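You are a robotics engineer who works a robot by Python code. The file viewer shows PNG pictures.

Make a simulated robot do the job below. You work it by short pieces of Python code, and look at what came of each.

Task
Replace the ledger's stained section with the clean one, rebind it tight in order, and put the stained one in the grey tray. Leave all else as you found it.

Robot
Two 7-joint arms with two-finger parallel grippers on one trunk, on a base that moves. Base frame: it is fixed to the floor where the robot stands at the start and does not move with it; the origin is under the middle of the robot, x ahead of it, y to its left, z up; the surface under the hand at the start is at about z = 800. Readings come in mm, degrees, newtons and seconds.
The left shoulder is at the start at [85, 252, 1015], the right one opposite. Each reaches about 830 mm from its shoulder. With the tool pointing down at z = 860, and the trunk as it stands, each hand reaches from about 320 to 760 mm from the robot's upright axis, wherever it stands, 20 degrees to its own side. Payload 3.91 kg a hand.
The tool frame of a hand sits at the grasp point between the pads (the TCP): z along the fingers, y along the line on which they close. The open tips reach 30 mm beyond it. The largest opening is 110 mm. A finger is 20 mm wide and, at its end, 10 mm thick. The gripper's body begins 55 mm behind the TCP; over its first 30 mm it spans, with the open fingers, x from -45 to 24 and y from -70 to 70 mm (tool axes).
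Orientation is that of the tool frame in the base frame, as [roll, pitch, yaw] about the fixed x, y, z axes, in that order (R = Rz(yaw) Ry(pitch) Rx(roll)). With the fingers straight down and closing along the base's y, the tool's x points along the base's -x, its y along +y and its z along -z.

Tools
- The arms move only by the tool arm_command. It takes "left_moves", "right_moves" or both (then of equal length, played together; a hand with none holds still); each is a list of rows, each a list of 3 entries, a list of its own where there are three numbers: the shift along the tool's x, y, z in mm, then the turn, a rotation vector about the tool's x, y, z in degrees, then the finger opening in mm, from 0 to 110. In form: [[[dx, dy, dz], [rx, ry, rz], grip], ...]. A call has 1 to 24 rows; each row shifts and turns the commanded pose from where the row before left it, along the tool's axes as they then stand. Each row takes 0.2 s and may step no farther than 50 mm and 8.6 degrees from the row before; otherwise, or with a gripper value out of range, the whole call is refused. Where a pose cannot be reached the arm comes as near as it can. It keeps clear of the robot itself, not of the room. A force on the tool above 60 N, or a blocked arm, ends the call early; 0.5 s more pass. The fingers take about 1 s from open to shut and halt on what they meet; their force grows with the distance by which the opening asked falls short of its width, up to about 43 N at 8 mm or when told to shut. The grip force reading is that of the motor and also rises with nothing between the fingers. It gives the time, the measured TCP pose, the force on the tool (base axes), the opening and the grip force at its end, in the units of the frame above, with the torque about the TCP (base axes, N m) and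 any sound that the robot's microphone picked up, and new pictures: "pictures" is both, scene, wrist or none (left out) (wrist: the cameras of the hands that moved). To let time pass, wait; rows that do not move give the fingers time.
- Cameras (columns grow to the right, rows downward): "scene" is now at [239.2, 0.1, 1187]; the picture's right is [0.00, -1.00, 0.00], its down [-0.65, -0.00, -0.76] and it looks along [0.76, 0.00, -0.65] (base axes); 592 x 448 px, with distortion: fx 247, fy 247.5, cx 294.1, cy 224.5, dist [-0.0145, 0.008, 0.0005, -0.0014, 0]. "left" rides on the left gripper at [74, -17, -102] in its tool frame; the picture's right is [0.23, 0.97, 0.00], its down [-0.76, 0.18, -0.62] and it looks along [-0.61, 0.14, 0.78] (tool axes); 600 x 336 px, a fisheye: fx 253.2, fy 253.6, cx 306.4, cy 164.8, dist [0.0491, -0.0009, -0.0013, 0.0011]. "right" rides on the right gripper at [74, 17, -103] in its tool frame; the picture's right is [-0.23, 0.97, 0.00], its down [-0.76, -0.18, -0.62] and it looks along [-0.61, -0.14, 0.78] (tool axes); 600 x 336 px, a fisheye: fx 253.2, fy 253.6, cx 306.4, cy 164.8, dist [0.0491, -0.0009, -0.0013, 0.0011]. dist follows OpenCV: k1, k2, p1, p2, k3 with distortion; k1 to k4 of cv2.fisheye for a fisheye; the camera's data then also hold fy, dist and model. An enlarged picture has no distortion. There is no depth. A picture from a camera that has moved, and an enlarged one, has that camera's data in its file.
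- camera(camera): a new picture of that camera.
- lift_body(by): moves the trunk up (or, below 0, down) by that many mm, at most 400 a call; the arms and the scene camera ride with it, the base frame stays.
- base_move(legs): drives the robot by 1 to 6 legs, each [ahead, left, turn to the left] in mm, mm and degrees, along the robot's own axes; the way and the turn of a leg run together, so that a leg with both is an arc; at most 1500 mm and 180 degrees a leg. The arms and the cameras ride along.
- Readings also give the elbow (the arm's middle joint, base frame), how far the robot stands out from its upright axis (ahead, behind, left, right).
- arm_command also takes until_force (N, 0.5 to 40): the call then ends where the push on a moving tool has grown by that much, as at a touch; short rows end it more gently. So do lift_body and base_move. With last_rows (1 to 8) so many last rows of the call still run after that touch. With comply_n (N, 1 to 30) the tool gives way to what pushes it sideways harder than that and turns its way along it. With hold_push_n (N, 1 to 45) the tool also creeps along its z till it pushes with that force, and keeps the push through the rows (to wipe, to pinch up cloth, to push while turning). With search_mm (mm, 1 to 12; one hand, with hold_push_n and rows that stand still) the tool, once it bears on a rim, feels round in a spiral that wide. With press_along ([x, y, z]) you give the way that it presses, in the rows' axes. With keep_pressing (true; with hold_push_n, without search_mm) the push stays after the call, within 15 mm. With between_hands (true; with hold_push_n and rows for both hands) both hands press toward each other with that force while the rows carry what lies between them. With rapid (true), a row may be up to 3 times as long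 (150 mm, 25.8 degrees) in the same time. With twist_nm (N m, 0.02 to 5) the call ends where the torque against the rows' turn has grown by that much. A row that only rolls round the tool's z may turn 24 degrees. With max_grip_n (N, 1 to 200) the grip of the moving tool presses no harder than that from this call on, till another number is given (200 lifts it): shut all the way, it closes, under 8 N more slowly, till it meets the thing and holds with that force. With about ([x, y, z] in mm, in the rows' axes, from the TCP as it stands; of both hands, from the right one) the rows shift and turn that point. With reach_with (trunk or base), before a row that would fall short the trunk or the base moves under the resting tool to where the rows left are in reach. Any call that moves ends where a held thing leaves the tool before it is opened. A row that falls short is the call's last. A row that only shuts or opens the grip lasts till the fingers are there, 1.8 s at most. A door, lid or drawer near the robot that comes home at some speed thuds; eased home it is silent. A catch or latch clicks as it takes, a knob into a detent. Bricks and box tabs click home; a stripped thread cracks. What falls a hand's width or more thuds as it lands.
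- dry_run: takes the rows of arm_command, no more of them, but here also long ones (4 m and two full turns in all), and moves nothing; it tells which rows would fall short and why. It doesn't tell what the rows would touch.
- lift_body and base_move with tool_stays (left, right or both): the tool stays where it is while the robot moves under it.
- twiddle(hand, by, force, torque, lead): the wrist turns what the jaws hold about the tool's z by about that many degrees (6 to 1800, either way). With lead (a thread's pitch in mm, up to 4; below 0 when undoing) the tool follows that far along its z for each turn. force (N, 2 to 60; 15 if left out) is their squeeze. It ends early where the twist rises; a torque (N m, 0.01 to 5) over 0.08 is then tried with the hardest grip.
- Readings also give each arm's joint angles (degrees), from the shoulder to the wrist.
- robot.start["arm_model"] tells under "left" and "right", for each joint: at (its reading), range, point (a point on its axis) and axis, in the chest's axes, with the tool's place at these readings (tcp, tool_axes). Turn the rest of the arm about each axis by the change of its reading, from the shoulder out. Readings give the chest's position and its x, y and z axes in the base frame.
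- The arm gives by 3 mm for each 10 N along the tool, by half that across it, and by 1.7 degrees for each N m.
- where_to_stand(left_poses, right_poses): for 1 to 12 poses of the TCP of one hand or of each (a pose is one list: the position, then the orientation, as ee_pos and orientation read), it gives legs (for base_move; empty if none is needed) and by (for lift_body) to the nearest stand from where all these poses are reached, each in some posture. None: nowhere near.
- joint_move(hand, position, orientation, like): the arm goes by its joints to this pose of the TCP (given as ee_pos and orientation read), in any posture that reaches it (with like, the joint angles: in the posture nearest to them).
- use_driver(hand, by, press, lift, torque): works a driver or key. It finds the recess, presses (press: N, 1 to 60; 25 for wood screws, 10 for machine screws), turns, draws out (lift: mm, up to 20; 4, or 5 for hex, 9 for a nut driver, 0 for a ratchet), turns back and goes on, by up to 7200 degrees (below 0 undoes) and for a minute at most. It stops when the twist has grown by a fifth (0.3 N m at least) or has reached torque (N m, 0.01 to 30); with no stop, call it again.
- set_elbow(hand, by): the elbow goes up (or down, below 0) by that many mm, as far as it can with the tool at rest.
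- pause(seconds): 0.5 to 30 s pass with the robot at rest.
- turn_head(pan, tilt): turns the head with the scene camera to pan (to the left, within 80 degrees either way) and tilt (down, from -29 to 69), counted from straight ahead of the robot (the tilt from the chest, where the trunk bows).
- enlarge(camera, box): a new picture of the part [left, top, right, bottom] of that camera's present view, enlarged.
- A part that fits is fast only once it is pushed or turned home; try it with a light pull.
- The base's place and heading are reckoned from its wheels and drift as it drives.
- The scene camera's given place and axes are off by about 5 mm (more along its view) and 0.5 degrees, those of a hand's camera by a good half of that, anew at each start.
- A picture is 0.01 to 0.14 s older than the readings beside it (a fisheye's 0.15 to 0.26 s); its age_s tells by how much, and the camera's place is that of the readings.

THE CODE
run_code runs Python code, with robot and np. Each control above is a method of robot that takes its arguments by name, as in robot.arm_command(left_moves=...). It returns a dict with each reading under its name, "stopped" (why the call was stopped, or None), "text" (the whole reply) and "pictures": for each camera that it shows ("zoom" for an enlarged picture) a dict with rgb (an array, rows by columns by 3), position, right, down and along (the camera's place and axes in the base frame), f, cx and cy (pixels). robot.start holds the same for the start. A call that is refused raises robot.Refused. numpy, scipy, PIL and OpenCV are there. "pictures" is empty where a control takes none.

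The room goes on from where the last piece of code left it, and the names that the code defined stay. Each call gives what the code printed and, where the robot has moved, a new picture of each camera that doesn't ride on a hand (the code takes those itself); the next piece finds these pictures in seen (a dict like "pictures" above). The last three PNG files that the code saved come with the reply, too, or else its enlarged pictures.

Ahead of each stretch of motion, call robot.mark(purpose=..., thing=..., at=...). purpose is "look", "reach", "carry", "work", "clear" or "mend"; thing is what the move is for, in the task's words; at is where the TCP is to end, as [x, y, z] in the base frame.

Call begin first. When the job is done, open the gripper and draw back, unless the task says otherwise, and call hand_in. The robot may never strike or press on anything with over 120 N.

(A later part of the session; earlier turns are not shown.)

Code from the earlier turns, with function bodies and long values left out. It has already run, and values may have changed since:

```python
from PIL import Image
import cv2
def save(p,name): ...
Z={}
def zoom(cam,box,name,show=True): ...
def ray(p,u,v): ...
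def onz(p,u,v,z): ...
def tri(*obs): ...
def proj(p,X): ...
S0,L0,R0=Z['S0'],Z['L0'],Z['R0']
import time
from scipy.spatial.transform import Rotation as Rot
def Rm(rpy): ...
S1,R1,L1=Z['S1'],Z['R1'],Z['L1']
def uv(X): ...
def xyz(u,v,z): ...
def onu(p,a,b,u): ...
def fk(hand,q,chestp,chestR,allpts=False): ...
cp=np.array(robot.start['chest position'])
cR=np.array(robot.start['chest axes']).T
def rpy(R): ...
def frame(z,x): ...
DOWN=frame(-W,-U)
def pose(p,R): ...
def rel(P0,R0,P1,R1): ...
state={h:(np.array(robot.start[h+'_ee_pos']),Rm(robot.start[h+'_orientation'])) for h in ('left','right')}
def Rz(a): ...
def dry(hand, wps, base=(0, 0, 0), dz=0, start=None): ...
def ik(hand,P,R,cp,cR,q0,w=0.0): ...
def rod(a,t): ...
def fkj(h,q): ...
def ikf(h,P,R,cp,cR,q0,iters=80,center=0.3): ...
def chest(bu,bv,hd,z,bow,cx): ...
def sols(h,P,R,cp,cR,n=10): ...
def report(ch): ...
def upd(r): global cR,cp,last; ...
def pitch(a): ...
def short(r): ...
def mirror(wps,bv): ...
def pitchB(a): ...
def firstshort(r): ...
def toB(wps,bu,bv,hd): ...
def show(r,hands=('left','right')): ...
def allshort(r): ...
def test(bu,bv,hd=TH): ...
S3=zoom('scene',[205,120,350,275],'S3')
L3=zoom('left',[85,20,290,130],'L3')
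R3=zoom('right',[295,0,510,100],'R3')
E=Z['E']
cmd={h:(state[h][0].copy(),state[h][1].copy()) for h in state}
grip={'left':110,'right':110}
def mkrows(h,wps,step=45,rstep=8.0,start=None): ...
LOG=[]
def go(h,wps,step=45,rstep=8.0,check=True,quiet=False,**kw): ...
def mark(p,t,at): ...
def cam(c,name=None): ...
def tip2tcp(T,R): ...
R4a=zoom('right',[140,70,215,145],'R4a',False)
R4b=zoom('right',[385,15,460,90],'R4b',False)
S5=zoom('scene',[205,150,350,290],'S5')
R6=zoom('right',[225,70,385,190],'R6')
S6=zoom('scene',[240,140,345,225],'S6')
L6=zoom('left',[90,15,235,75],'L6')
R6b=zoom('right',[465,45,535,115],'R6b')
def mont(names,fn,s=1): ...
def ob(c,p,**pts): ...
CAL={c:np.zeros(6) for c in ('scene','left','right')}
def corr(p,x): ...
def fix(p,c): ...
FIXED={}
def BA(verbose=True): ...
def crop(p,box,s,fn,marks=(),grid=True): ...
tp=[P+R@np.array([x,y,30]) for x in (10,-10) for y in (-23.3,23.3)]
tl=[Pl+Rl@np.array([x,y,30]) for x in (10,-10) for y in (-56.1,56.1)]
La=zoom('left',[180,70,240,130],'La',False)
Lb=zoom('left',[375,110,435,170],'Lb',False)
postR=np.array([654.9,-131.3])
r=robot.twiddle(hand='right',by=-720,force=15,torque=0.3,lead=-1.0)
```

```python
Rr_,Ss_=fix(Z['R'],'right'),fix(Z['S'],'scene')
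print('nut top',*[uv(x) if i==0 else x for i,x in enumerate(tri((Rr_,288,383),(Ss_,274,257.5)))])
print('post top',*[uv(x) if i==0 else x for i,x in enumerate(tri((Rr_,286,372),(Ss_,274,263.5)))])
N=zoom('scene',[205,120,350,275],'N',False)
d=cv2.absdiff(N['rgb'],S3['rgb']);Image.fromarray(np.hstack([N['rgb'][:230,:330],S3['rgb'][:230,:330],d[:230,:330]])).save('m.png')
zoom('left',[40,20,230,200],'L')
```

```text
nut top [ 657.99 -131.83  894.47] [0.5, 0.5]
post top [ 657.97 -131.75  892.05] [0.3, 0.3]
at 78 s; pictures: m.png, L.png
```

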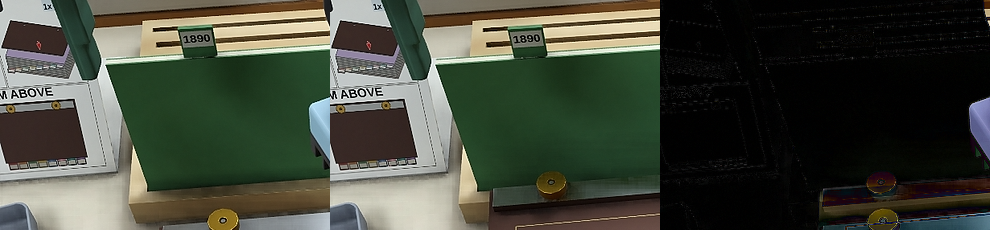

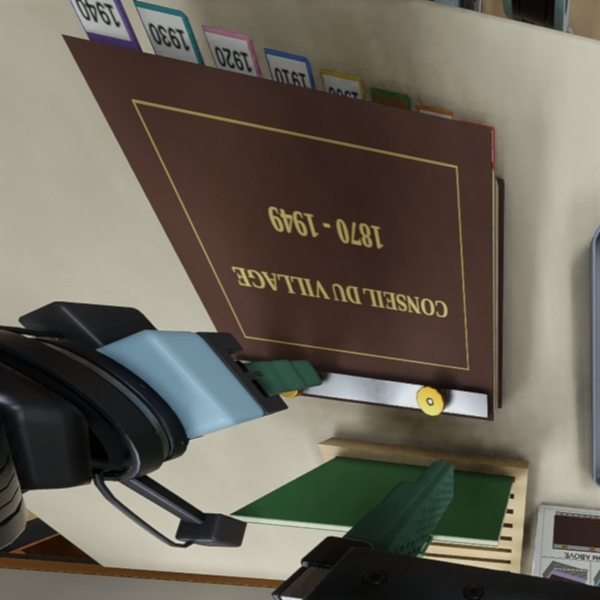

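```python
def camtool(p,r,h):
    P=np.array(r[h+'_ee_pos']);R=Rm(r[h+'_orientation'])
    return R.T@(p['position']-P),np.round(R.T@p['along'],4),np.round(R.T@p['right'],4)
print(camtool(R0,robot.start,'right'))
print(camtool(R4a,LOG[0],'right'));print(camtool(Z['R5a'],LOG[2],'right'));print(camtool(R6,LOG[3],'right'));print(camtool(Z['R'],last,'right'))
print('left');print(camtool(L0,robot.start,'left'));print(camtool(Z['L5'],LOG[2],'left'));print(camtool(L6,LOG[3],'left'));print(camtool(Z['L'],last,'left'))
for r in LOG+[last]:
    c_p=np.array(r['chest position']);c_R=np.array(r['chest axes']).T
    P,R=fk('right',r['right_joint angles'],c_p,c_R);print(uv(np.array(r['right_ee_pos'])),uv(P-np.array(r['right_ee_pos'])),r['chest position'])
P,R=state['right']
for nm,px in (('nut now',(288,383)),('post now',(286,372)),('nut/post before',(292,390))):
    o,d=ray(Rr_,*px);o=R.T@(o-P);d=R.T@d;t=-o[0]/d[0];print(nm,o+t*d,o)
print([proj(Rr_,P+R@np.array(t)) for t in ([10,-21.7,30],[-10,-21.7,30],[10,21.7,30])],'seen (98,301) (146,432) (444,228)')
print([proj(Ss_,P+R@np.array(t)) for t in ([-10,-21.7,30],[-10,21.7,30],[10,21.7,30])],'seen (216,345) (362,279) (328,230)')
```

```text
(array([ 73.23,  16.7 , -99.43]), array([-0.61, -0.14,  0.78]), array([-0.23,  0.97,  0.  ]))
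(array([  70.82,   16.54, -100.65]), array([-0.61, -0.14,  0.78]), array([-0.23,  0.97,  0.  ]))
(array([  72.29,   14.59, -101.2 ]), array([-0.61, -0.14,  0.78]), array([-0.23,  0.97, -0.  ]))
(array([  70.8 ,   15.89, -101.15]), array([-0.61, -0.14,  0.78]), array([-0.23,  0.97, -0.  ]))
(array([  74.3 ,   18.48, -100.17]), array([-0.61, -0.14,  0.78]), array([-0.23,  0.97,  0.  ]))
left
(array([  73.7,  -14.9, -102.7]), array([-0.61,  0.14,  0.78]), array([0.23, 0.97, 0.  ]))
(array([  72.24,  -17.58, -103.3 ]), array([-0.61,  0.14,  0.78]), array([0.23, 0.97, 0.  ]))
(array([  72.18,  -17.78, -102.23]), array([-0.61,  0.14,  0.78]), array([0.23, 0.97, 0.  ]))
(array([  72.09,  -17.88, -102.23]), array([-0.61,  0.14,  0.78]), array([0.23, 0.97, 0.  ]))
[724.36 -61.9  929.3 ] [ 1.17  0.5  -1.45] [145.5, -12.2, 1226.0]
[725.67 -61.96 892.8 ] [-0.77  0.72 -0.83] [145.4, -12.5, 1226.0]
[675.62 -60.23 894.3 ] [ 1.17 -1.58  0.4 ] [146.7, -12.2, 1226.0]
[ 659.51 -132.57  940.3 ] [0.8  1.32 1.26] [145.8, -11.5, 1226.0]
[ 654.61 -131.58  915.6 ] [ 0.65  1.35 -1.11] [145.6, -11.2, 1226.1]
[ 655.55 -130.96  914.8 ] [-0.27  0.8  -0.25] [145.6, -11.1, 1226.1]
[ 655.53 -131.06  914.8 ] [-0.68  0.27  0.62] [145.2, -12.2, 1226.5]
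[ 655.51 -131.15  914.8 ] [-1.09  0.05  0.32] [145.1, -12.5, 1226.5]
[ 655.59 -131.27  914.8 ] [-0.39 -0.37  0.81] [145.2, -12.6, 1226.5]
[ 655.7 -131.7  914.8] [-0.61  0.22  0.62] [145.2, -12.6, 1226.5]
[ 656.39 -130.82  917.4 ] [-0.27  0.64  0.29] [145.2, -12.6, 1226.5]
nut now [ 0.    1.46 24.48] [  78.66   22.64 -100.66]
post now [ 0.    1.16 27.11] [  78.66   22.64 -100.66]
nut/post before [ 0.    1.99 22.73] [  78.66   22.64 -100.66]
[array([ 89.93, 328.38]), array([139.77, 453.8 ]), array([432.94, 257.35])] seen (98,301) (146,432) (444,228)
[array([216.51, 335.95]), array([363.48, 277.03]), array([327.01, 224.78])] seen (216,345) (362,279) (328,230)
at 78 s; pictures: none, as the robot has not moved
```

```python
OFF={'right':np.array([72.5,17.2,-100.7]),'left':np.array([73.7,-16.5,-102.5])}
def retie(p,h,P,R):
    p.setdefault('pos_raw',p['position'].copy());p['position']=np.array(P)+R@OFF[h];p['tcp']=(np.array(P),R)
def rp(r,h): return np.array(r[h+'_ee_pos']),Rm(r[h+'_orientation'])
for p in (R0,R1): retie(p,'right',*rp(robot.start,'right'))
for p in (L0,L1): retie(p,'left',*rp(robot.start,'left'))
Lmean=np.mean([r['left_ee_pos'] for r in LOG],0)
for p in (L3,L6,La,Lb): retie(p,'left',Lmean,Rm(LOG[0]['left_orientation']))
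retie(R3,'right',xyz(672.1,-189.2,1070.2),frame(xyz(.259,-.026,-.965),xyz(-.96,.104,-.261)))
for p in (R4a,R4b): retie(p,'right',*rp(LOG[0],'right'))
for p in (Z['R5a'],Z['R5b']): retie(p,'right',*rp(LOG[2],'right'))
for p in (R6,R6b): retie(p,'right',*rp(LOG[3],'right'))
R7=Z['R'];S7=Z['S'];retie(R7,'right',*state['right'])
SPOS=np.mean([p['position'] for p in (S3,S5,S6,S7,N)],0);SAX={k:np.mean([p[k] for p in (S3,S5,S6,S7,N)],0) for k in ('right','down','along')}
print([p['position'] for p in (S3,S5,S6,S7,N)])
for p in (S3,S5,S6,S7,E): p['position']=SPOS.copy();p.update(SAX)
Rl=Rm(LOG[0]['left_orientation']);tl=[Lmean+Rl@np.array([x,y,30]) for x in (10,-10) for y in (-56.1,56.1)]
FIXED.update(lt1=tl[0],lt2=tl[1],lt3=tl[2],lt4=tl[3])
P,R=state['right']
FIXED.update(ru1=P+R@np.array([10,-21.7,30]),ru2=P+R@np.array([10,21.7,30]),ru3=P+R@np.array([-10,-21.7,30]),ru4=P+R@np.array([-10,21.7,30]))
ob('right',R7,postR2=(286,372),ru1=(98,301,5),ru2=(444,228,5),ru3=(146,432,5),nutR7=(288,383,1.5))
ob('scene',S7,postR2=(274,263.5),ru3=(216,345,3),ru4=(362,279,2),nutR7=(274,257.5))
PT=BA()
def zoom(cam,box,name,show=True):
    r=robot.enlarge(camera=cam,box=[int(round(b)) for b in box]);p=r['pictures']['zoom']
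    p=tie(p,cam);Z[name]=p
    if show: save(p,name+'.png')
    return p
def tie(p,cam):
    p['cam']=cam
    if cam=='scene':
        p['pos_raw']=p['position'].copy()
        if np.linalg.norm(p['position']-SPOS)<3 and np.linalg.norm(p['along']-SAX['along'])<0.006: p['position']=SPOS.copy();p.update(SAX)
        else: print('scene camera moved',p['position']-SPOS)
    else: retie(p,cam,*state[cam])
    return p
def F(p): return corr(p,CAL[p['cam']])
def cam(c,name=None,show=True):
    p=tie(robot.camera(camera=c)['pictures'][c],c);Z[name or c]=p
    if show: save(p,(name or c)+'.png')
    return p
def zat(c,Xw,half,name,show=True):
    p=F(cam(c,'_tmp',False));q=proj(p,Xw);H_,W_=p['rgb'].shape[:2]
    hx,hy=(half*1.32,half) if c=='scene' else (half,half)
    return zoom(c,[max(0,q[0]-hx),max(0,q[1]-hy),min(W_,q[0]+hx),min(H_,q[1]+hy)],name,show)
```

```text
[array([ 262.3,   -1.8, 1384. ]), array([ 263.8,   -1.6, 1383.3]), array([ 262.5,   -2. , 1383.9]), array([ 262.2,   -1.8, 1384.1]), array([ 262.2,   -1.8, 1384.1])]
scene [ 1.36  1.08 -0.94  0.08 -0.15 -0.04] sd [1.9  1.5  1.09 0.15 0.18 0.11]
left [-3.1   3.54  1.94  0.3  -0.06  0.12] sd [0.68 0.69 0.79 0.16 0.12 0.1 ]
right [ 2.23 -2.44 -2.02  0.09 -0.12 -0.27] sd [0.55 0.59 0.56 0.17 0.13 0.09]
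cFL0 [530.51  67.71 874.54] [0.76 0.77 0.6 ]
cFR0 [ 530.98 -192.36  874.5 ] [0.89 0.82 0.6 ]
gBL1 [670.53  45.25 874.55] [0.54 0.45 0.6 ]
gBL2 [625.81  45.15 874.69] [0.43 0.38 0.58]
gBR0 [ 671.52 -167.7   874.61] [1.04 0.81 0.59]
gBR1 [ 670.98 -166.22  874.61] [0.55 0.43 0.6 ]
gBR2 [ 625.2  -166.34  874.53] [0.39 0.31 0.59]
gFL0 [549.49  43.42 874.63] [0.73 0.71 0.59]
gFR0 [ 549.95 -168.04  874.63] [0.84 0.74 0.6 ]
greenTL [759.06  91.79 985.19] [2.74 1.06 2.89]
greenTR [ 756.39 -159.38  986.34] [1.18 0.83 1.07]
nutR7 [ 655.73 -131.37  897.53] [0.3  0.24 0.46]
postL0 [701.39   8.53 895.46] [1.71 0.95 0.48]
postL1 [701.31  10.01 895.43] [0.48 0.36 0.48]
postL2 [656.22   9.58 895.41] [0.38 0.29 0.47]
postR0 [ 702.34 -132.25  895.45] [1.02 0.78 0.48]
postR1 [ 701.39 -130.77  895.48] [0.46 0.34 0.48]
postR2 [ 655.78 -131.17  895.29] [0.25 0.21 0.41]
rackR [ 740.47 -178.45  828.27] [1.2  0.72 1.59]
rms 0.6254376218454183 big [('scene', 'ru3', [-0.4, -2.7])]
pose noise [1.34 0.76 0.74 0.02 0.04 0.05]
at 78 s; pictures: none, as the robot has not moved
```

```python
def twid(h,**kw):
    t0=time.time();r=robot.twiddle(hand=h,**kw);show(r,(h,));print('wall',time.time()-t0)
    cmd[h]=(state[h][0].copy(),state[h][1].copy());grip[h]=r[h+'_opening'];LOG.append(r);return r
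r=twid('right',by=-1800,force=15,torque=0.3,lead=-1.0)
zoom('right',[245,75,365,175],'R');zoom('scene',[280,165,340,210],'S')
```

```text
t 148.6 stopped None
  right uvz [ 657.33 -130.71  918.7 ] z-axis [0.005, -0.008, -1.0] x-axis [0.938, 0.347, 0.002] F [-0.18 -0.88  0.2 ] T [-0.01, -0.02, -0.02] open 41.0 gf 0.1 q [  81    8  -68   70   59  -97 -152] el [ 434 -341 1088]
  > fingers rolled: -900.0
  > strokes: 6
wall 71.03534936904907
at 149 s; pictures: scene, R.png, S.png
```

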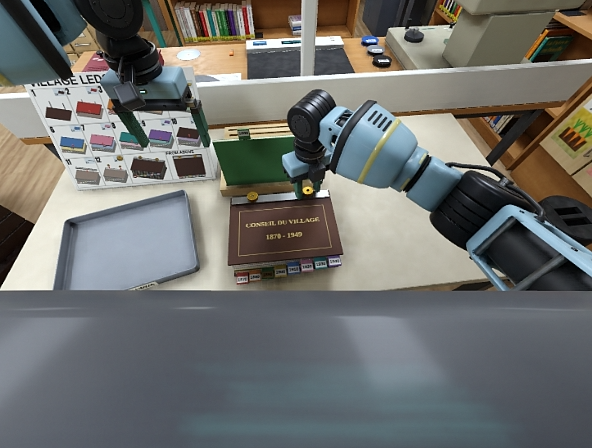

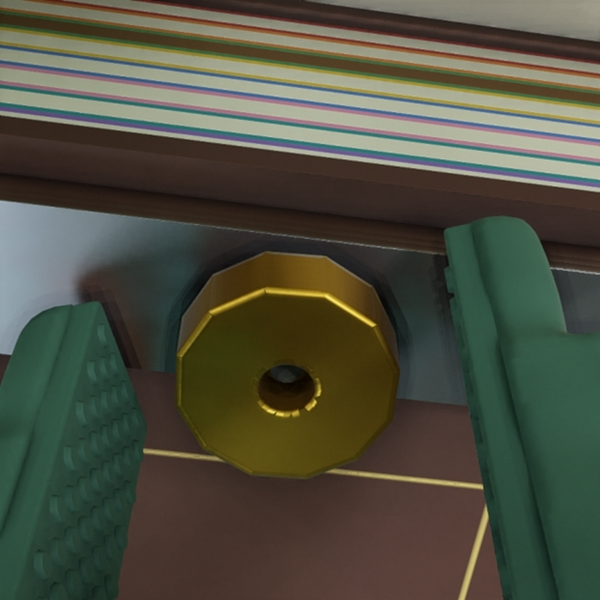

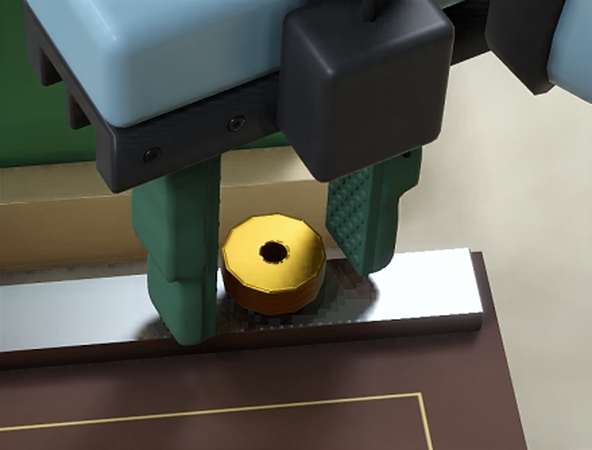

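```python
def raw(h,rows,quiet=False,**kw):
    r=robot.arm_command(**{h+'_moves':rows},**kw);upd(r);LOG.append(r)
    P,R=cmd[h]
    for s,w,g in rows:
        P=P+R@np.array(s,float);R=R@Rot.from_rotvec(np.radians(w)).as_matrix()
    cmd[h]=(P,R) if not r['stopped'] else (state[h][0].copy(),state[h][1].copy());grip[h]=rows[-1][2]
    if not quiet: show(r,(h,))
    return r
def roll_rows(ccw,dz,g):
    # ccw: degrees anticlockwise seen from above; dz: rise in mm
    n=int(np.ceil(abs(ccw)/23.9));return [[[0,0,-dz/n],[0,0,-ccw/n],g] for _ in range(n)]
def still(n,g): return [[[0,0,0],[0,0,0],g] for _ in range(n)]
r=raw('right',roll_rows(-280,0,36))
print(uv(cmd['right'][0]),uv(cmd['right'][1][:,2])*100)
```

```text
t 151.4 stopped None
  right uvz [ 657.71 -130.88  919.  ] z-axis [0.001, -0.005, -1.0] x-axis [-0.175, 0.984, -0.005] F [-0.35  0.28  0.3 ] T [0.01, -0.01, 0.0] open 36.0 gf 0.1 q [  60  -15  -19   69    2 -115   99] el [ 380 -224 1008]
  > right joints allow a turn about the tool's z of: [0.0, -300.0]
[ 657.33 -130.71  918.7 ] [   0.47   -0.76 -100.  ]
at 151 s; pictures: scene
```

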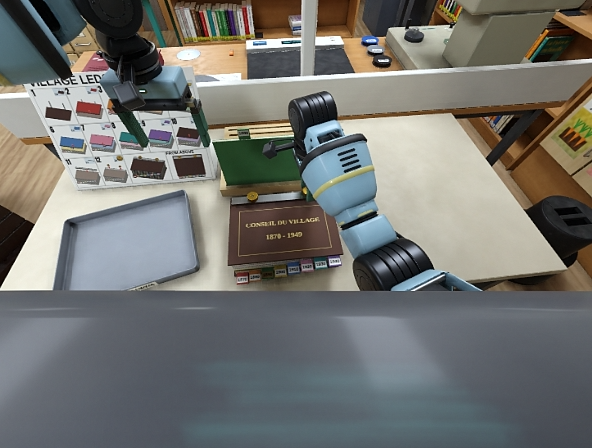

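```python
r=robot.set_elbow(hand='right',by=150);show(r,('right',))
```

```text
t 153.8 stopped None
  right uvz [ 657.51 -130.33  919.  ] z-axis [0.006, -0.006, -1.0] x-axis [-0.179, 0.984, -0.007] F [ 0.04 -0.31  0.4 ] T [0.03, 0.0, 0.0] open 36.0 gf 0.0 q [ 95  10 -92  70  81 -82 134] el [ 454 -355 1155]
at 154 s; pictures: scene
```

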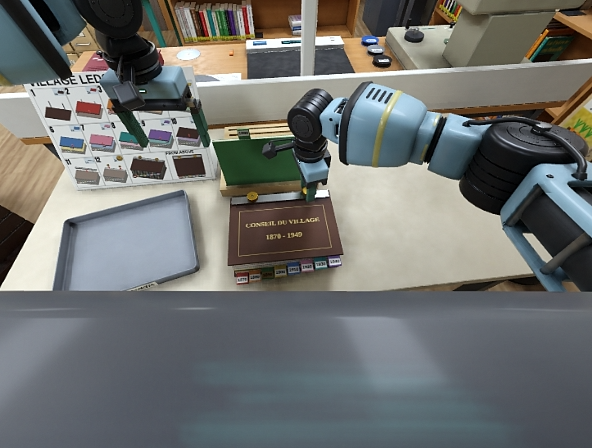

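```python
postR=np.array([655.8,-131.2]);postL=np.array([656.2,9.6])
cmd['right']=(xyz(657.5,-130.6,918.9),frame(xyz(.004,-.006,-1),xyz(-.177,.984,-.006)));grip['right']=36
mark('work',"ledger's right nut",xyz(*postR,922))
r=go('right',[(xyz(*postR,919.6),Rz(-80)@DOWN,36)])
r=raw('right',still(1,0)+roll_rows(210,0.58+0.7,0)+still(3,0),max_grip_n=15)
```

```text
t 154.3 stopped None
  right uvz [ 655.55 -130.96  920.  ] z-axis [0.005, 0.003, -1.0] x-axis [-0.182, 0.983, 0.002] F [0.26 0.76 0.7 ] T [0.0, 0.0, -0.01] open 36.0 gf 0.1 q [ 95  11 -92  70  81 -82 134] el [ 455 -362 1156]
  > right joints allow a turn about the tool's z of: [40.0, -300.0]
  err vs aim [-0.25  0.24  0.4 ] [0.15, -0.28, 0.5]
t 158.1 stopped None
  right uvz [ 655.79 -129.78  920.3 ] z-axis [0.0, 0.005, -1.0] x-axis [0.645, -0.764, -0.003] F [ 1.2   2.41 -0.5 ] T [-0.02, -0.01, -0.05] open 24.6 gf 11.7 q [ 98  10 -98  70  86 -79 -76] el [ 455 -359 1170]
  > right joints allow a turn about the tool's z of: [250.0, -90.0]
at 158 s; pictures: scene
```

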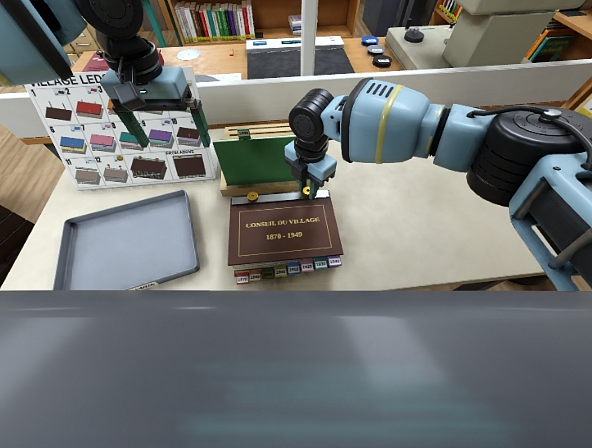

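```python
r=raw('right',[[[0,0,-1.2],[0,0,0],0]]+still(3,0))
zoom('right',[245,75,365,175],'R');zoom('scene',[280,165,340,210],'S')
```

```text
t 159.0 stopped None
  right uvz [ 655.79 -129.78  920.4 ] z-axis [0.0, 0.005, -1.0] x-axis [0.645, -0.764, -0.003] F [ 1.2   2.92 -2.9 ] T [0.01, 0.02, -0.07] open 24.4 gf 12.1 q [ 98  10 -98  70  86 -79 -76] el [ 455 -359 1170]
  > right joints allow a turn about the tool's z of: [250.0, -90.0]
at 159 s; pictures: scene, R.png, S.png
```

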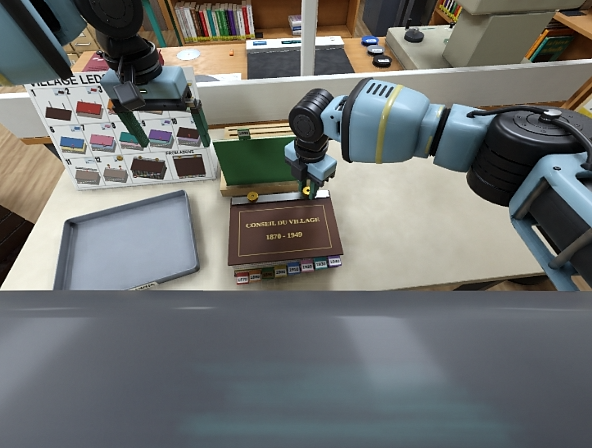

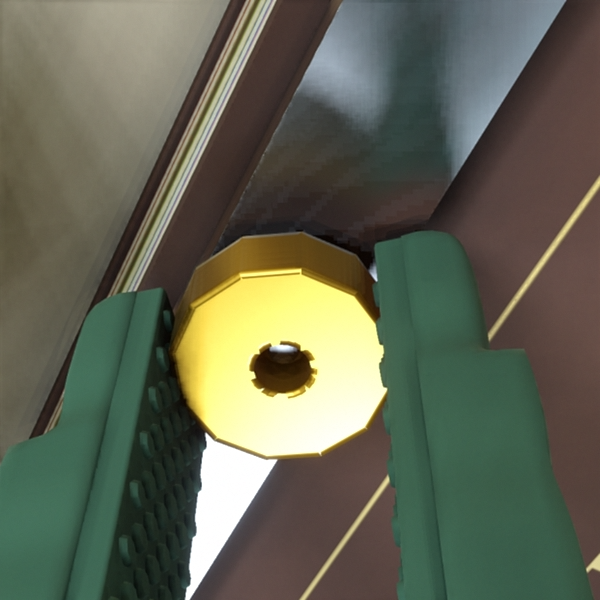

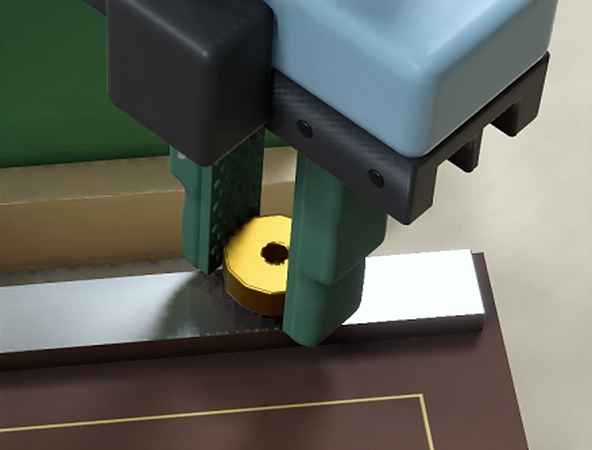

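```python
def stroke_out(h,ang=180,pull=2.0,back=2.0):
    rows=[[[0,0,back],[0,0,0],35]]+roll_rows(-ang,0,35)+still(1,0)+roll_rows(ang,ang/360,0)+[[[0,0,-pull],[0,0,0],0]]+still(3,0)
    r=raw(h,rows,quiet=True,max_grip_n=15)
    print(r['t'],r['stopped'],uv(state[h][0]),'cmd z',round(cmd[h][0][2],1),'F',uv(np.array(r[h+'_wrist_force'])),'Tz',r[h+'_torque'][2],'open',r[h+'_opening'],'el',np.round(uv(np.array(r[h+'_elbow']))),r[h+'_joint angles'][5:])
    return r
for i in range(6):
    r=stroke_out('right',back=1.9 if i==0 else 2.0)
    if r['stopped'] or r['right_wrist_force'][2]>-1.2: break
zoom('right',[245,75,365,175],'R');zoom('scene',[280,165,340,210],'S')
```

```text
164.6 None [ 653.51 -131.46  923.6 ] cmd z 922.7 F [ 0.27 -0.16 -0.3 ] Tz 0.02 open 24.4 el [ 458. -362. 1175.] [-78.5, -75.6]
at 165 s; pictures: scene, R.png, S.png
```

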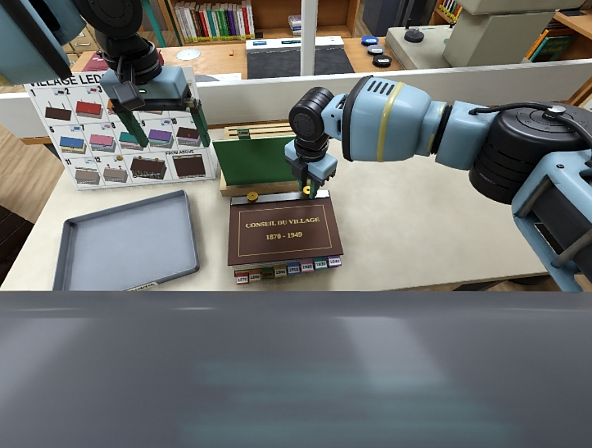

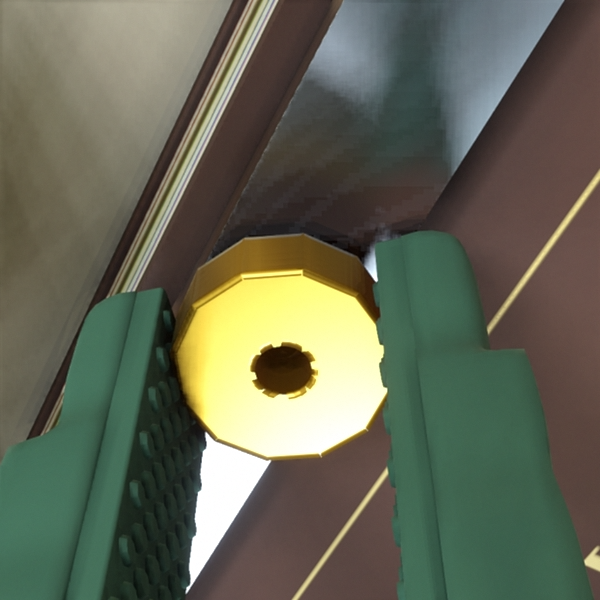

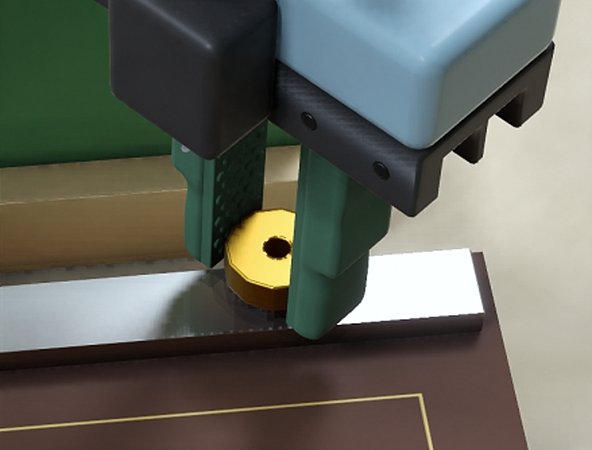

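```python
NR=np.array([635.,-265.])
mark('carry',"ledger's right nut",xyz(*NR,835))
Rn=cmd['right'][1];Rset=Rz(90)@DOWN
r=go('right',[(xyz(*postR,936),Rn,0)],step=5,until_force=5)
if not r['stopped']:
    r=go('right',[(xyz(650,-160,945),Rz(120)@DOWN,0),(xyz(638,-245,925),Rz(100)@DOWN,0),(xyz(*NR,880),Rset,0),(xyz(*NR,843),Rset,0,20)],step=35)
    zoom('right',[245,75,365,175],'R')
    r=go('right',[(xyz(*NR,829),Rset,0)],step=1.5,until_force=2.5)
zat('scene',xyz(*postR,885),22,'S')
```

```text
t 165.6 stopped None
  right uvz [ 654.82 -130.51  936.9 ] z-axis [0.005, -0.0, -1.0] x-axis [0.647, -0.763, 0.003] F [ 0.08  0.39 -0.5 ] T [-0.03, -0.01, -0.02] open 24.4 gf 11.6 q [100  11 -97  72  87 -80 -75] el [ 458 -362 1180]
  > right joints allow a turn about the tool's z of: [250.0, -90.0]
  err vs aim [-0.98  0.69  0.9 ] [-0.02, -0.28, 0.3]
t 167.9 stopped None
  right uvz [ 634.82 -265.11  842.7 ] z-axis [0.003, -0.002, -1.0] x-axis [0.005, -1.0, 0.002] F [-0.1   0.53 -0.8 ] T [-0.01, 0.03, 0.03] open 24.4 gf 12.4 q [  92   28 -101   78   81  -71  -44] el [ 416 -453 1139]
  > right joints allow a turn about the tool's z of: [220.0, -120.0]
  err vs aim [-0.18 -0.11 -0.3 ] [-0.1, -0.2, 0.3]
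t 170.2 stopped stopped in row 9 (right hand): the force on the tool changed by as much as was asked; the commanded pose now lies on the row's line, as far along as the tool got
  right uvz [ 635.   -265.25  833.6 ] z-axis [0.003, -0.002, -1.0] x-axis [0.005, -1.0, 0.002] F [-0.02  0.41  1.2 ] T [0.02, 0.04, 0.01] open 24.4 gf 12.3 q [  91   27 -101   76   80  -70  -44] el [ 414 -451 1135]
  > right joints allow a turn about the tool's z of: [220.0, -120.0]
  > stopped in row 9 (right hand): the force on the tool changed by as much as was asked; the commanded pose now lies on the row's line, as far along as the tool got
  err vs aim [ 0.   -0.25  4.6 ] [-0.1, -0.2, 0.3]
at 170 s; pictures: scene, R.png, S.png
```

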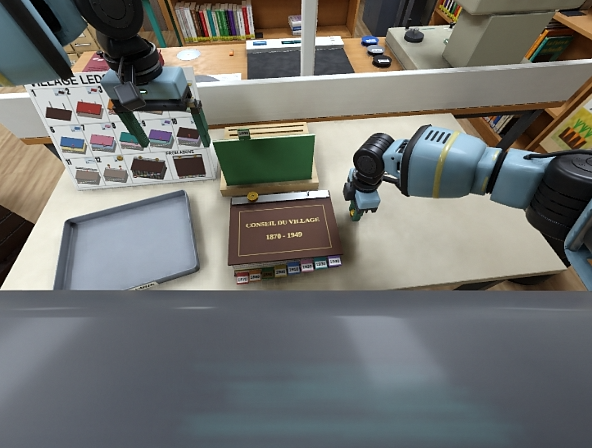

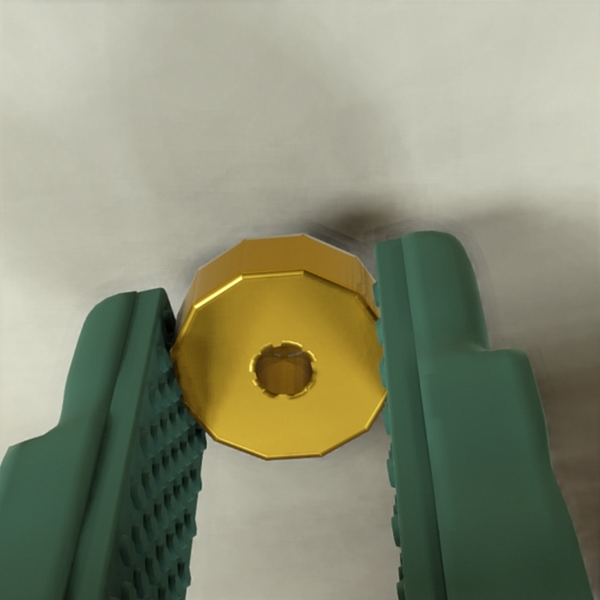

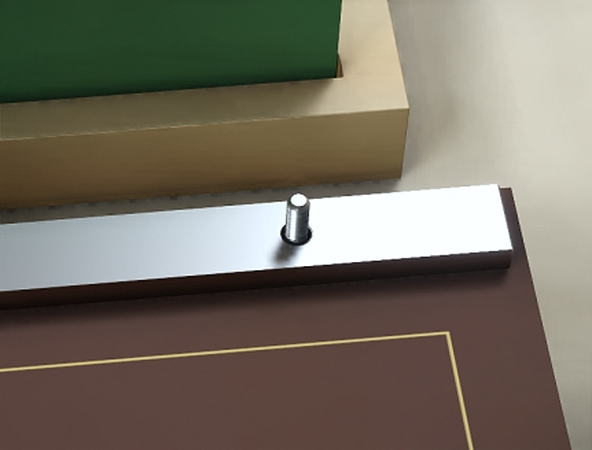

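```python
def go(h,wps,step=45,rstep=8.0,check=True,quiet=False,tail=0,**kw):
    rows,end,g=mkrows(h,wps,step,rstep);rows=rows+still(tail,g)
    if check and len(rows)<=24:
        d=robot.dry_run(**{h+'_moves':rows})
        if 'every row' not in d['text']:
            print('DRY:',d['text']);raise RuntimeError('dry run short')
    poses=[cmd[h]]
    for s,w,_ in rows:
        P,R=poses[-1];poses.append((P+R@np.array(s),R@Rot.from_rotvec(np.radians(w)).as_matrix()))
    nch=int(np.ceil(len(rows)/24));per=int(np.ceil(len(rows)/nch))
    for i in range(0,len(rows),per):
        r=robot.arm_command(**{h+'_moves':rows[i:i+per]},**kw)
        if r['stopped']: break
    upd(r);LOG.append(r);grip[h]=g
    if r['stopped']:
        Pm=state[h][0];best=None
        for (Pa,Ra),(Pb,Rb) in zip(poses[:-1],poses[1:]):
            d=Pb-Pa;t=np.clip((Pm-Pa)@d/max(d@d,1e-9),0,1);Q=Pa+t*d;e=np.linalg.norm(Q-Pm)
            if best is None or e<best[0]: best=(e,Q,Ra@Rot.from_rotvec(t*Rot.from_matrix(Ra.T@Rb).as_rotvec()).as_matrix())
        cmd[h]=(best[1],best[2])
    elif kw.get('hold_push_n') or kw.get('comply_n'): cmd[h]=(state[h][0].copy(),state[h][1].copy())
    else: cmd[h]=end
    if not quiet: brief(r,h)
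    return r
def brief(r,h):
    P,R=state[h];f=lambda a,n=1:np.round(a,n).tolist()
    print(f"t {r['t']} {h} at {f(uv(P))} err {f(uv(P-cmd[h][0]))} rot {f(uv(np.degrees(Rot.from_matrix(R@cmd[h][1].T).as_rotvec())),2)} F {f(uv(np.array(r[h+'_wrist_force'])))} T {f(uv(np.array(r[h+'_torque'])),2)} open {r[h+'_opening']} gf {r[h+'_grip_force']} q {f(np.array(r[h+'_joint angles']),0)} el {f(uv(np.array(r[h+'_elbow'])),0)}")
    known=('t:','left_','right_','trunk','robot x','stands','chest','head','right joints','left joints')
    for l in r['text'].split('\n'):
        if not l.startswith(known): print('  >',l[:200])
cmd['right']=(xyz(*NR,833.6),Rset)
print('post',uv(onz(F(Z['S']),299.5,200.5,895.3)))
mark('clear',"ledger's right nut",xyz(*NR,900))
r=go('right',[(xyz(*NR,833.6),Rset,40),(xyz(*NR,875),Rset,40)],step=25)
mark('reach',"ledger's left nut",xyz(*postL,915.5))
r=go('right',[(xyz(637,-245,930),Rz(80)@DOWN,40),(xyz(648,-120,955),Rz(20)@DOWN,40),(xyz(655,-10,950),Rz(-40)@DOWN,40),(xyz(*postL,935),Rz(-50)@DOWN,38,20)],step=45,rstep=8.4)
R8=zoom('right',[245,75,365,175],'R8');S8=zat('scene',xyz(*postL,890),22,'S8')
```

```text
post [ 655.64 -131.6   895.3 ]
t 171.6 right at [634.4, -265.1, 873.8] err [-0.6, -0.1, -1.2] rot [-0.1, -0.2, 0.3] F [0.4, -0.1, -0.4] T [-0.03, 0.02, 0.01] open 39.4 gf 0.1 q [94.0, 29.0, -99.0, 80.0, 82.0, -74.0, -43.0] el [415.0, -459.0, 1154.0]
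t 176.2 right at [653.9, 9.8, 933.2] err [-2.3, 0.2, -1.8] rot [0.05, -0.22, -0.1] F [0.8, -1.0, 0.7] T [-0.01, 0.03, 0.03] open 39.4 gf 0.0 q [96.0, -14.0, -93.0, 47.0, 83.0, -83.0, 105.0] el [455.0, -220.0, 1166.0]
at 176 s; pictures: scene, R8.png, S8.png
```

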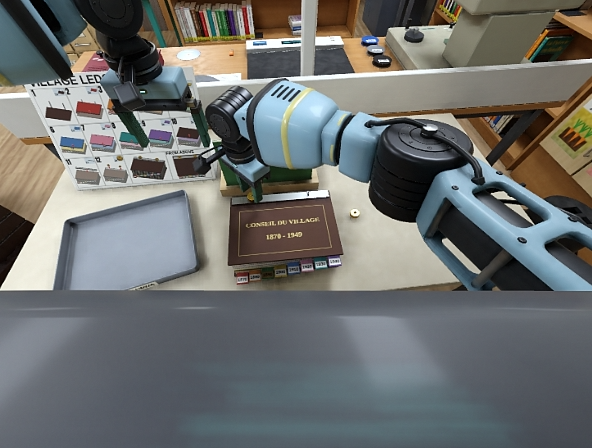

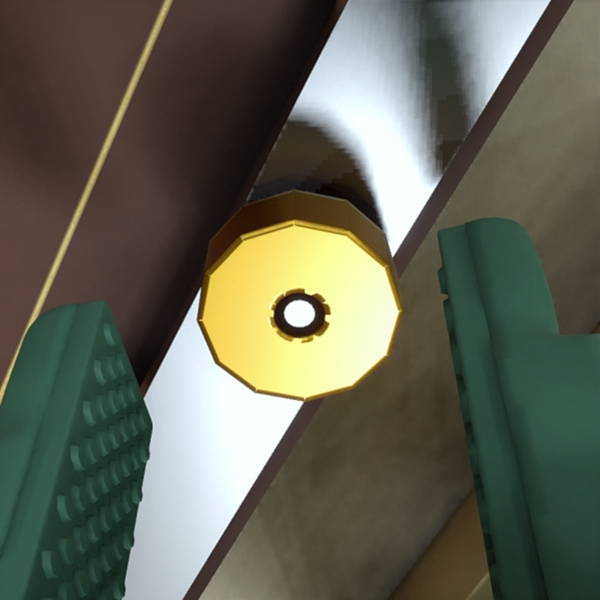

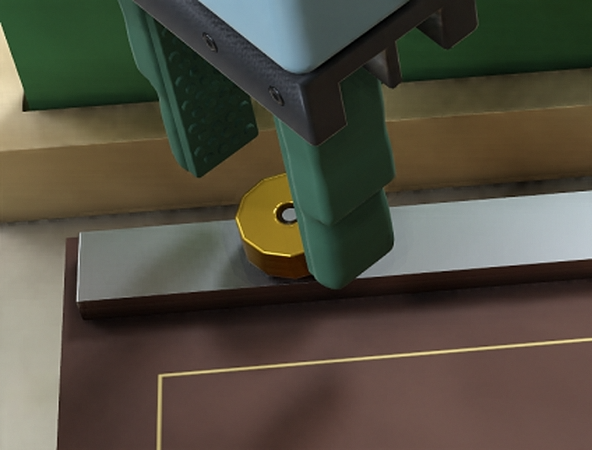

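```python
print('scene',uv(onz(F(S8),289.5,214.5,895.3)),'hand',uv(onz(F(R8),298.5,313,895.3)))
print('raw cam - tied',uv(R8['pos_raw']-R8['position']),'earlier',[uv(p['pos_raw']-p['position']) for p in (R4a,Z['R5a'],R6,R7)])
P,R=state['right']
print([proj(F(S8),P+R@np.array(t)) for t in ([10,20.8,30],[-10,20.8,30])],'seen (197,177) (259,133)')
print(uv(fk('right',last['right_joint angles'],cp,cR)[0]),uv(P))
```

```text
scene [656.31   9.37 895.3 ] hand [655.74   8.85 895.3 ]
raw cam - tied [0.85 0.76 0.87] earlier [array([ 1.59, -0.66,  0.53]), array([ 0.01, -2.61,  0.55]), array([ 1.71, -1.3 ,  0.45]), array([ 2.13, -0.59, -0.52])]
[array([196.36, 178.19]), array([258.66, 133.03])] seen (197,177) (259,133)
[653.78   9.61 934.03] [653.95   9.84 933.2 ]
at 176 s; pictures: none, as the robot has not moved
```

```python
r=go('right',[(xyz(657.2,9.4,916.3),Rz(-50)@DOWN,37)],step=10,until_force=6)
if not r['stopped']:
    mark('work',"ledger's left nut",xyz(*postL,921))
    r=raw('right',still(1,0)+roll_rows(20,0,0)+roll_rows(160,0.45,0),max_grip_n=30,quiet=True);brief(r,'right')
    r=raw('right',[[[0,0,0],[0,0,0],35]]+roll_rows(-180,0,35)+still(1,0)+roll_rows(180,0.5,0),max_grip_n=15,quiet=True);brief(r,'right')
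zoom('right',[245,75,365,175],'R');zat('scene',xyz(*postL,890),22,'S')
```

```text
t 177.8 right at [656.0, 9.0, 914.9] err [-1.2, -0.4, -1.4] rot [-0.01, -0.14, -0.1] F [0.7, -0.0, -0.2] T [-0.01, 0.01, 0.01] open 39.4 gf 0.0 q [94.0, -14.0, -93.0, 44.0, 82.0, -81.0, 104.0] el [451.0, -218.0, 1152.0]
t 180.7 right at [657.2, 9.9, 916.4] err [0.0, 0.5, -0.3] rot [-0.08, -0.06, 0.1] F [1.5, -2.0, 0.0] T [-0.02, 0.02, -0.01] open 26.1 gf 28.5 q [96.0, -15.0, -97.0, 43.0, 86.0, -80.0, -77.0] el [451.0, -216.0, 1162.0]
t 185.9 right at [657.0, 8.6, 917.3] err [-0.2, -0.8, 0.1] rot [-0.23, -0.19, 0.3] F [3.6, -1.8, 0.9] T [-0.06, -0.02, -0.03] open 26.4 gf 12.1 q [96.0, -15.0, -97.0, 44.0, 86.0, -80.0, -77.0] el [450.0, -213.0, 1163.0]
at 186 s; pictures: scene, R.png, S.png
```

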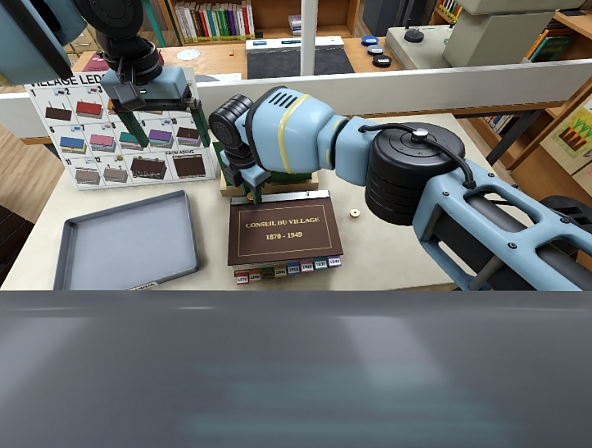

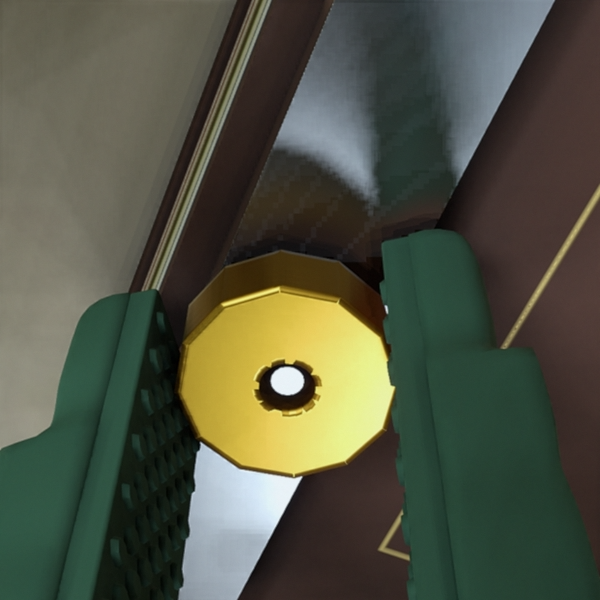

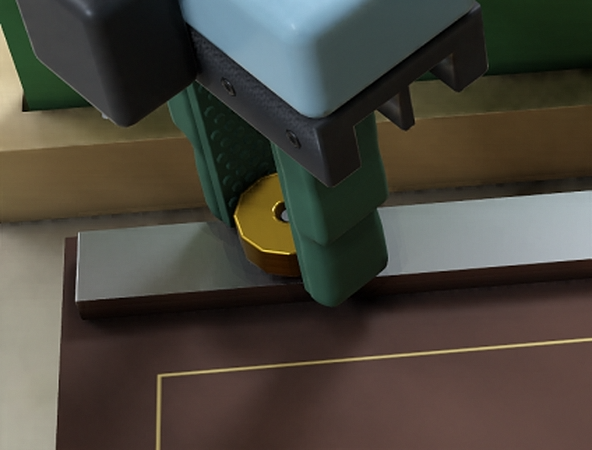

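```python
h='right'
for i in range(8):
    r=raw(h,[[[0,0,0],[0,0,0],35]]+roll_rows(-180,0,35)+still(1,0)+roll_rows(180,0.5,0),max_grip_n=15,quiet=True);brief(r,h)
    if r['stopped']: break
if not r['stopped']:
    for i in range(4):
        r=stroke_out(h,back=0 if i==0 else 2.0)
        if r['stopped'] or r['right_wrist_force'][2]>-1.2: break
zoom('right',[245,75,365,175],'R');zat('scene',xyz(*postL,890),22,'S')
```

```text
t 191.6 right at [656.7, 9.1, 917.4] err [-0.5, -0.3, -0.3] rot [-0.08, -0.06, 0.4] F [2.6, -2.8, 0.0] T [0.03, -0.08, -0.01] open 26.4 gf 12.4 q [96.0, -15.0, -97.0, 44.0, 86.0, -80.0, -77.0] el [452.0, -213.0, 1161.0]
t 197.1 right at [656.8, 9.6, 917.5] err [-0.4, 0.2, -0.7] rot [-0.08, -0.06, 0.2] F [2.8, -1.1, 0.4] T [-0.05, 0.03, -0.04] open 26.4 gf 11.8 q [96.0, -15.0, -97.0, 44.0, 86.0, -80.0, -77.0] el [452.0, -213.0, 1161.0]
t 202.6 right at [657.0, 9.8, 918.3] err [-0.2, 0.4, -0.4] rot [-0.29, -0.12, 0.4] F [2.6, -2.6, -0.1] T [-0.0, -0.05, -0.02] open 26.3 gf 13.1 q [96.0, -15.0, -97.0, 44.0, 86.0, -80.0, -77.0] el [451.0, -214.0, 1162.0]
t 208.2 right at [657.1, 8.2, 921.5] err [-0.1, -1.2, 2.3] rot [-0.28, 0.02, 0.2] F [1.7, -1.9, 0.3] T [-0.02, 0.01, -0.02] open 26.3 gf 11.9 q [97.0, -15.0, -97.0, 44.0, 86.0, -80.0, -77.0] el [453.0, -212.0, 1165.0]
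t 213.5 right at [657.0, 9.5, 921.1] err [-0.2, 0.1, 1.4] rot [0.21, -0.09, 0.4] F [3.6, -1.4, 0.5] T [0.0, -0.03, -0.02] open 26.3 gf 12.7 q [96.0, -14.0, -97.0, 45.0, 86.0, -80.0, -77.0] el [455.0, -219.0, 1166.0]
t 218.7 right at [657.6, 9.5, 921.4] err [0.4, 0.1, 1.2] rot [-0.01, -0.14, 0.1] F [0.7, -2.6, -1.2] T [-0.02, -0.03, -0.03] open 26.3 gf 12.5 q [97.0, -14.0, -97.0, 44.0, 87.0, -80.0, -77.0] el [453.0, -217.0, 1164.0]
t 224.2 right at [655.9, 8.7, 922.2] err [-1.3, -0.7, 1.5] rot [0.05, -0.22, 0.5] F [2.2, -2.4, -0.9] T [-0.1, -0.07, -0.01] open 26.3 gf 12.2 q [96.0, -14.0, -97.0, 44.0, 86.0, -80.0, -77.0] el [453.0, -217.0, 1164.0]
t 229.7 right at [656.7, 9.4, 923.2] err [-0.5, -0.0, 2.0] rot [0.05, -0.22, 0.5] F [2.0, -0.5, -0.2] T [-0.01, -0.01, 0.01] open 25.8 gf 12.7 q [96.0, -14.0, -96.0, 45.0, 86.0, -80.0, -77.0] el [455.0, -216.0, 1168.0]
235.5 None [656.4    9.34 927.3 ] cmd z 923.7 F [ 0.43  0.12 -0.3 ] Tz 0.03 open 25.8 el [ 454. -217. 1170.] [-80.3, -76.3]
at 236 s; pictures: scene, R.png, S.png
```

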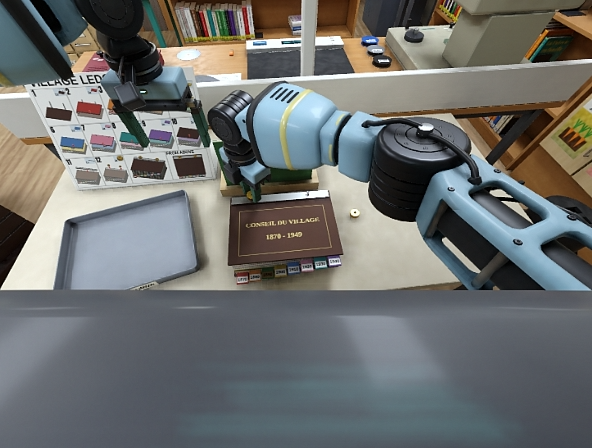

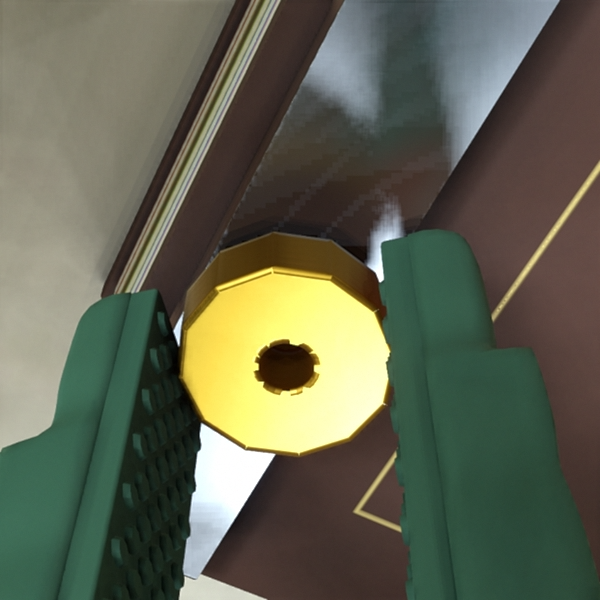

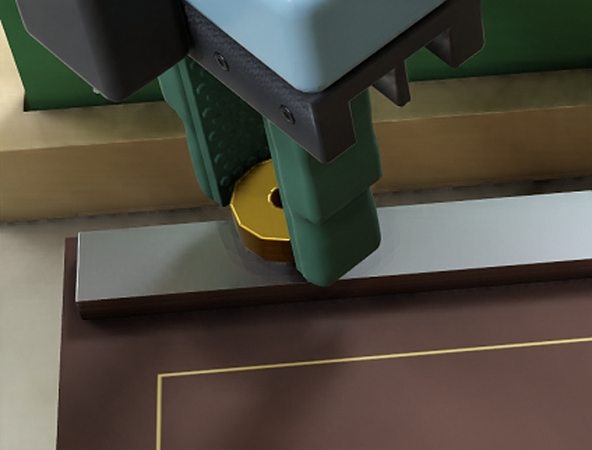

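```python
NL=np.array([635.,-315.])
mark('carry',"ledger's left nut",xyz(*NL,835))
Rn=cmd['right'][1]
r=go('right',[(cmd['right'][0]+[0,0,14],Rn,0)],step=5,until_force=5)
if not r['stopped']:
    r=go('right',[(xyz(652,-30,947),Rz(122)@DOWN,0),(xyz(640,-230,940),Rz(100)@DOWN,0),(xyz(636,-305,895),Rset,0),(xyz(*NL,865),Rset,0),(xyz(*NL,842),Rset,0,15)],step=42)
    r=go('right',[(xyz(*NL,828),Rset,0)],step=1.5,until_force=2.5)
S9=zoom('scene',[222,178,345,230],'S9')
```

```text
t 236.6 right at [657.0, 8.6, 940.5] err [-0.2, -0.8, 2.8] rot [0.19, -0.23, 0.1] F [0.0, -0.3, 0.2] T [-0.02, -0.01, 0.01] open 25.8 gf 11.6 q [98.0, -13.0, -96.0, 47.0, 87.0, -82.0, -75.0] el [456.0, -223.0, 1175.0]
t 239.5 right at [635.1, -315.0, 845.0] err [0.1, -0.0, 3.0] rot [0.0, -0.1, 0.4] F [-1.0, -0.2, 0.0] T [0.04, 0.02, -0.04] open 25.8 gf 12.0 q [91.0, 33.0, -98.0, 78.0, 80.0, -71.0, -50.0] el [398.0, -481.0, 1136.0]
t 241.7 right at [634.7, -314.8, 836.1] err [-0.3, 0.2, 0.0] rot [-0.1, -0.2, 0.4] F [-0.7, -0.1, 0.4] T [-0.01, 0.01, -0.01] open 25.8 gf 11.9 q [91.0, 33.0, -100.0, 76.0, 81.0, -70.0, -50.0] el [397.0, -479.0, 1137.0]
  > stopped in row 9 (right hand): the force on the tool changed by as much as was asked; the commanded pose now lies on the row's line, as far along as the tool got
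at 242 s; pictures: scene, S9.png
```

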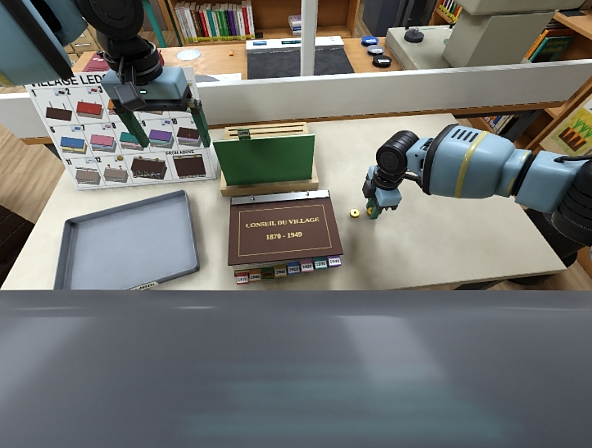

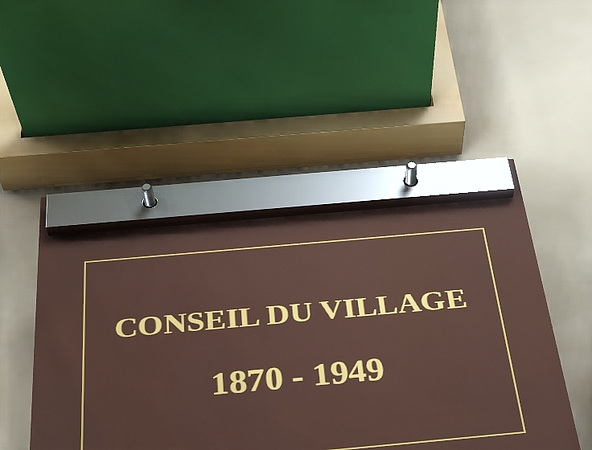

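```python
def sync(h,k=0.6):
    P,R=cmd[h];e=state[h][0]-P;w=Rot.from_matrix(state[h][1]@R.T).as_rotvec()
    cmd[h]=(P+k*e,Rot.from_rotvec(k*w).as_matrix()@R)
p=F(S9)
print('posts',uv(onz(p,146.5,187,895.3)),uv(onz(p,411.5,165,895.3)))
print('bar',[uv(onz(p,a,b,881)) for a,b in ((47,195),(46,227),(507,157),(514,189))])
NRz,NLz=833.6,836.1
mark('clear',"ledger's left nut",xyz(*NL,900))
r=go('right',[(xyz(*NL,836.1),Rset,40),(xyz(*NL,875),Rset,40)],step=25)
mark('reach',"ledger's steel bar",xyz(656,-61,906))
r=go('right',[(xyz(640,-270,930),Rset,38),(xyz(650,-170,945),Rset,36),(xyz(656,-75,940),Rset,36),(xyz(656,-61,922),Rset,36,15)],step=42)
R9=zoom('right',[200,40,420,220],'R9')
```

```text
posts [656.02   9.25 895.3 ] [ 655.97 -130.85  895.3 ]
bar [array([667.94,  64.38, 881.  ]), array([646.42,  64.29, 881.  ]), array([ 667.72, -185.91,  881.  ]), array([ 645.29, -185.73,  881.  ])]
t 243.0 right at [635.3, -312.4, 873.8] err [0.3, 2.6, -1.2] rot [-0.1, -0.2, 0.4] F [0.1, -0.2, -0.3] T [-0.02, -0.02, -0.04] open 39.8 gf 0.0 q [94.0, 35.0, -98.0, 81.0, 82.0, -74.0, -49.0] el [396.0, -488.0, 1159.0]
t 245.5 right at [654.7, -60.4, 922.1] err [-1.3, 0.6, 0.1] rot [-0.1, -0.2, 0.4] F [-1.1, -0.1, -0.3] T [0.0, 0.01, 0.0] open 36.5 gf 0.1 q [97.0, -1.0, -96.0, 61.0, 85.0, -80.0, -34.0] el [461.0, -291.0, 1164.0]
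at 245 s; pictures: scene, R9.png
```

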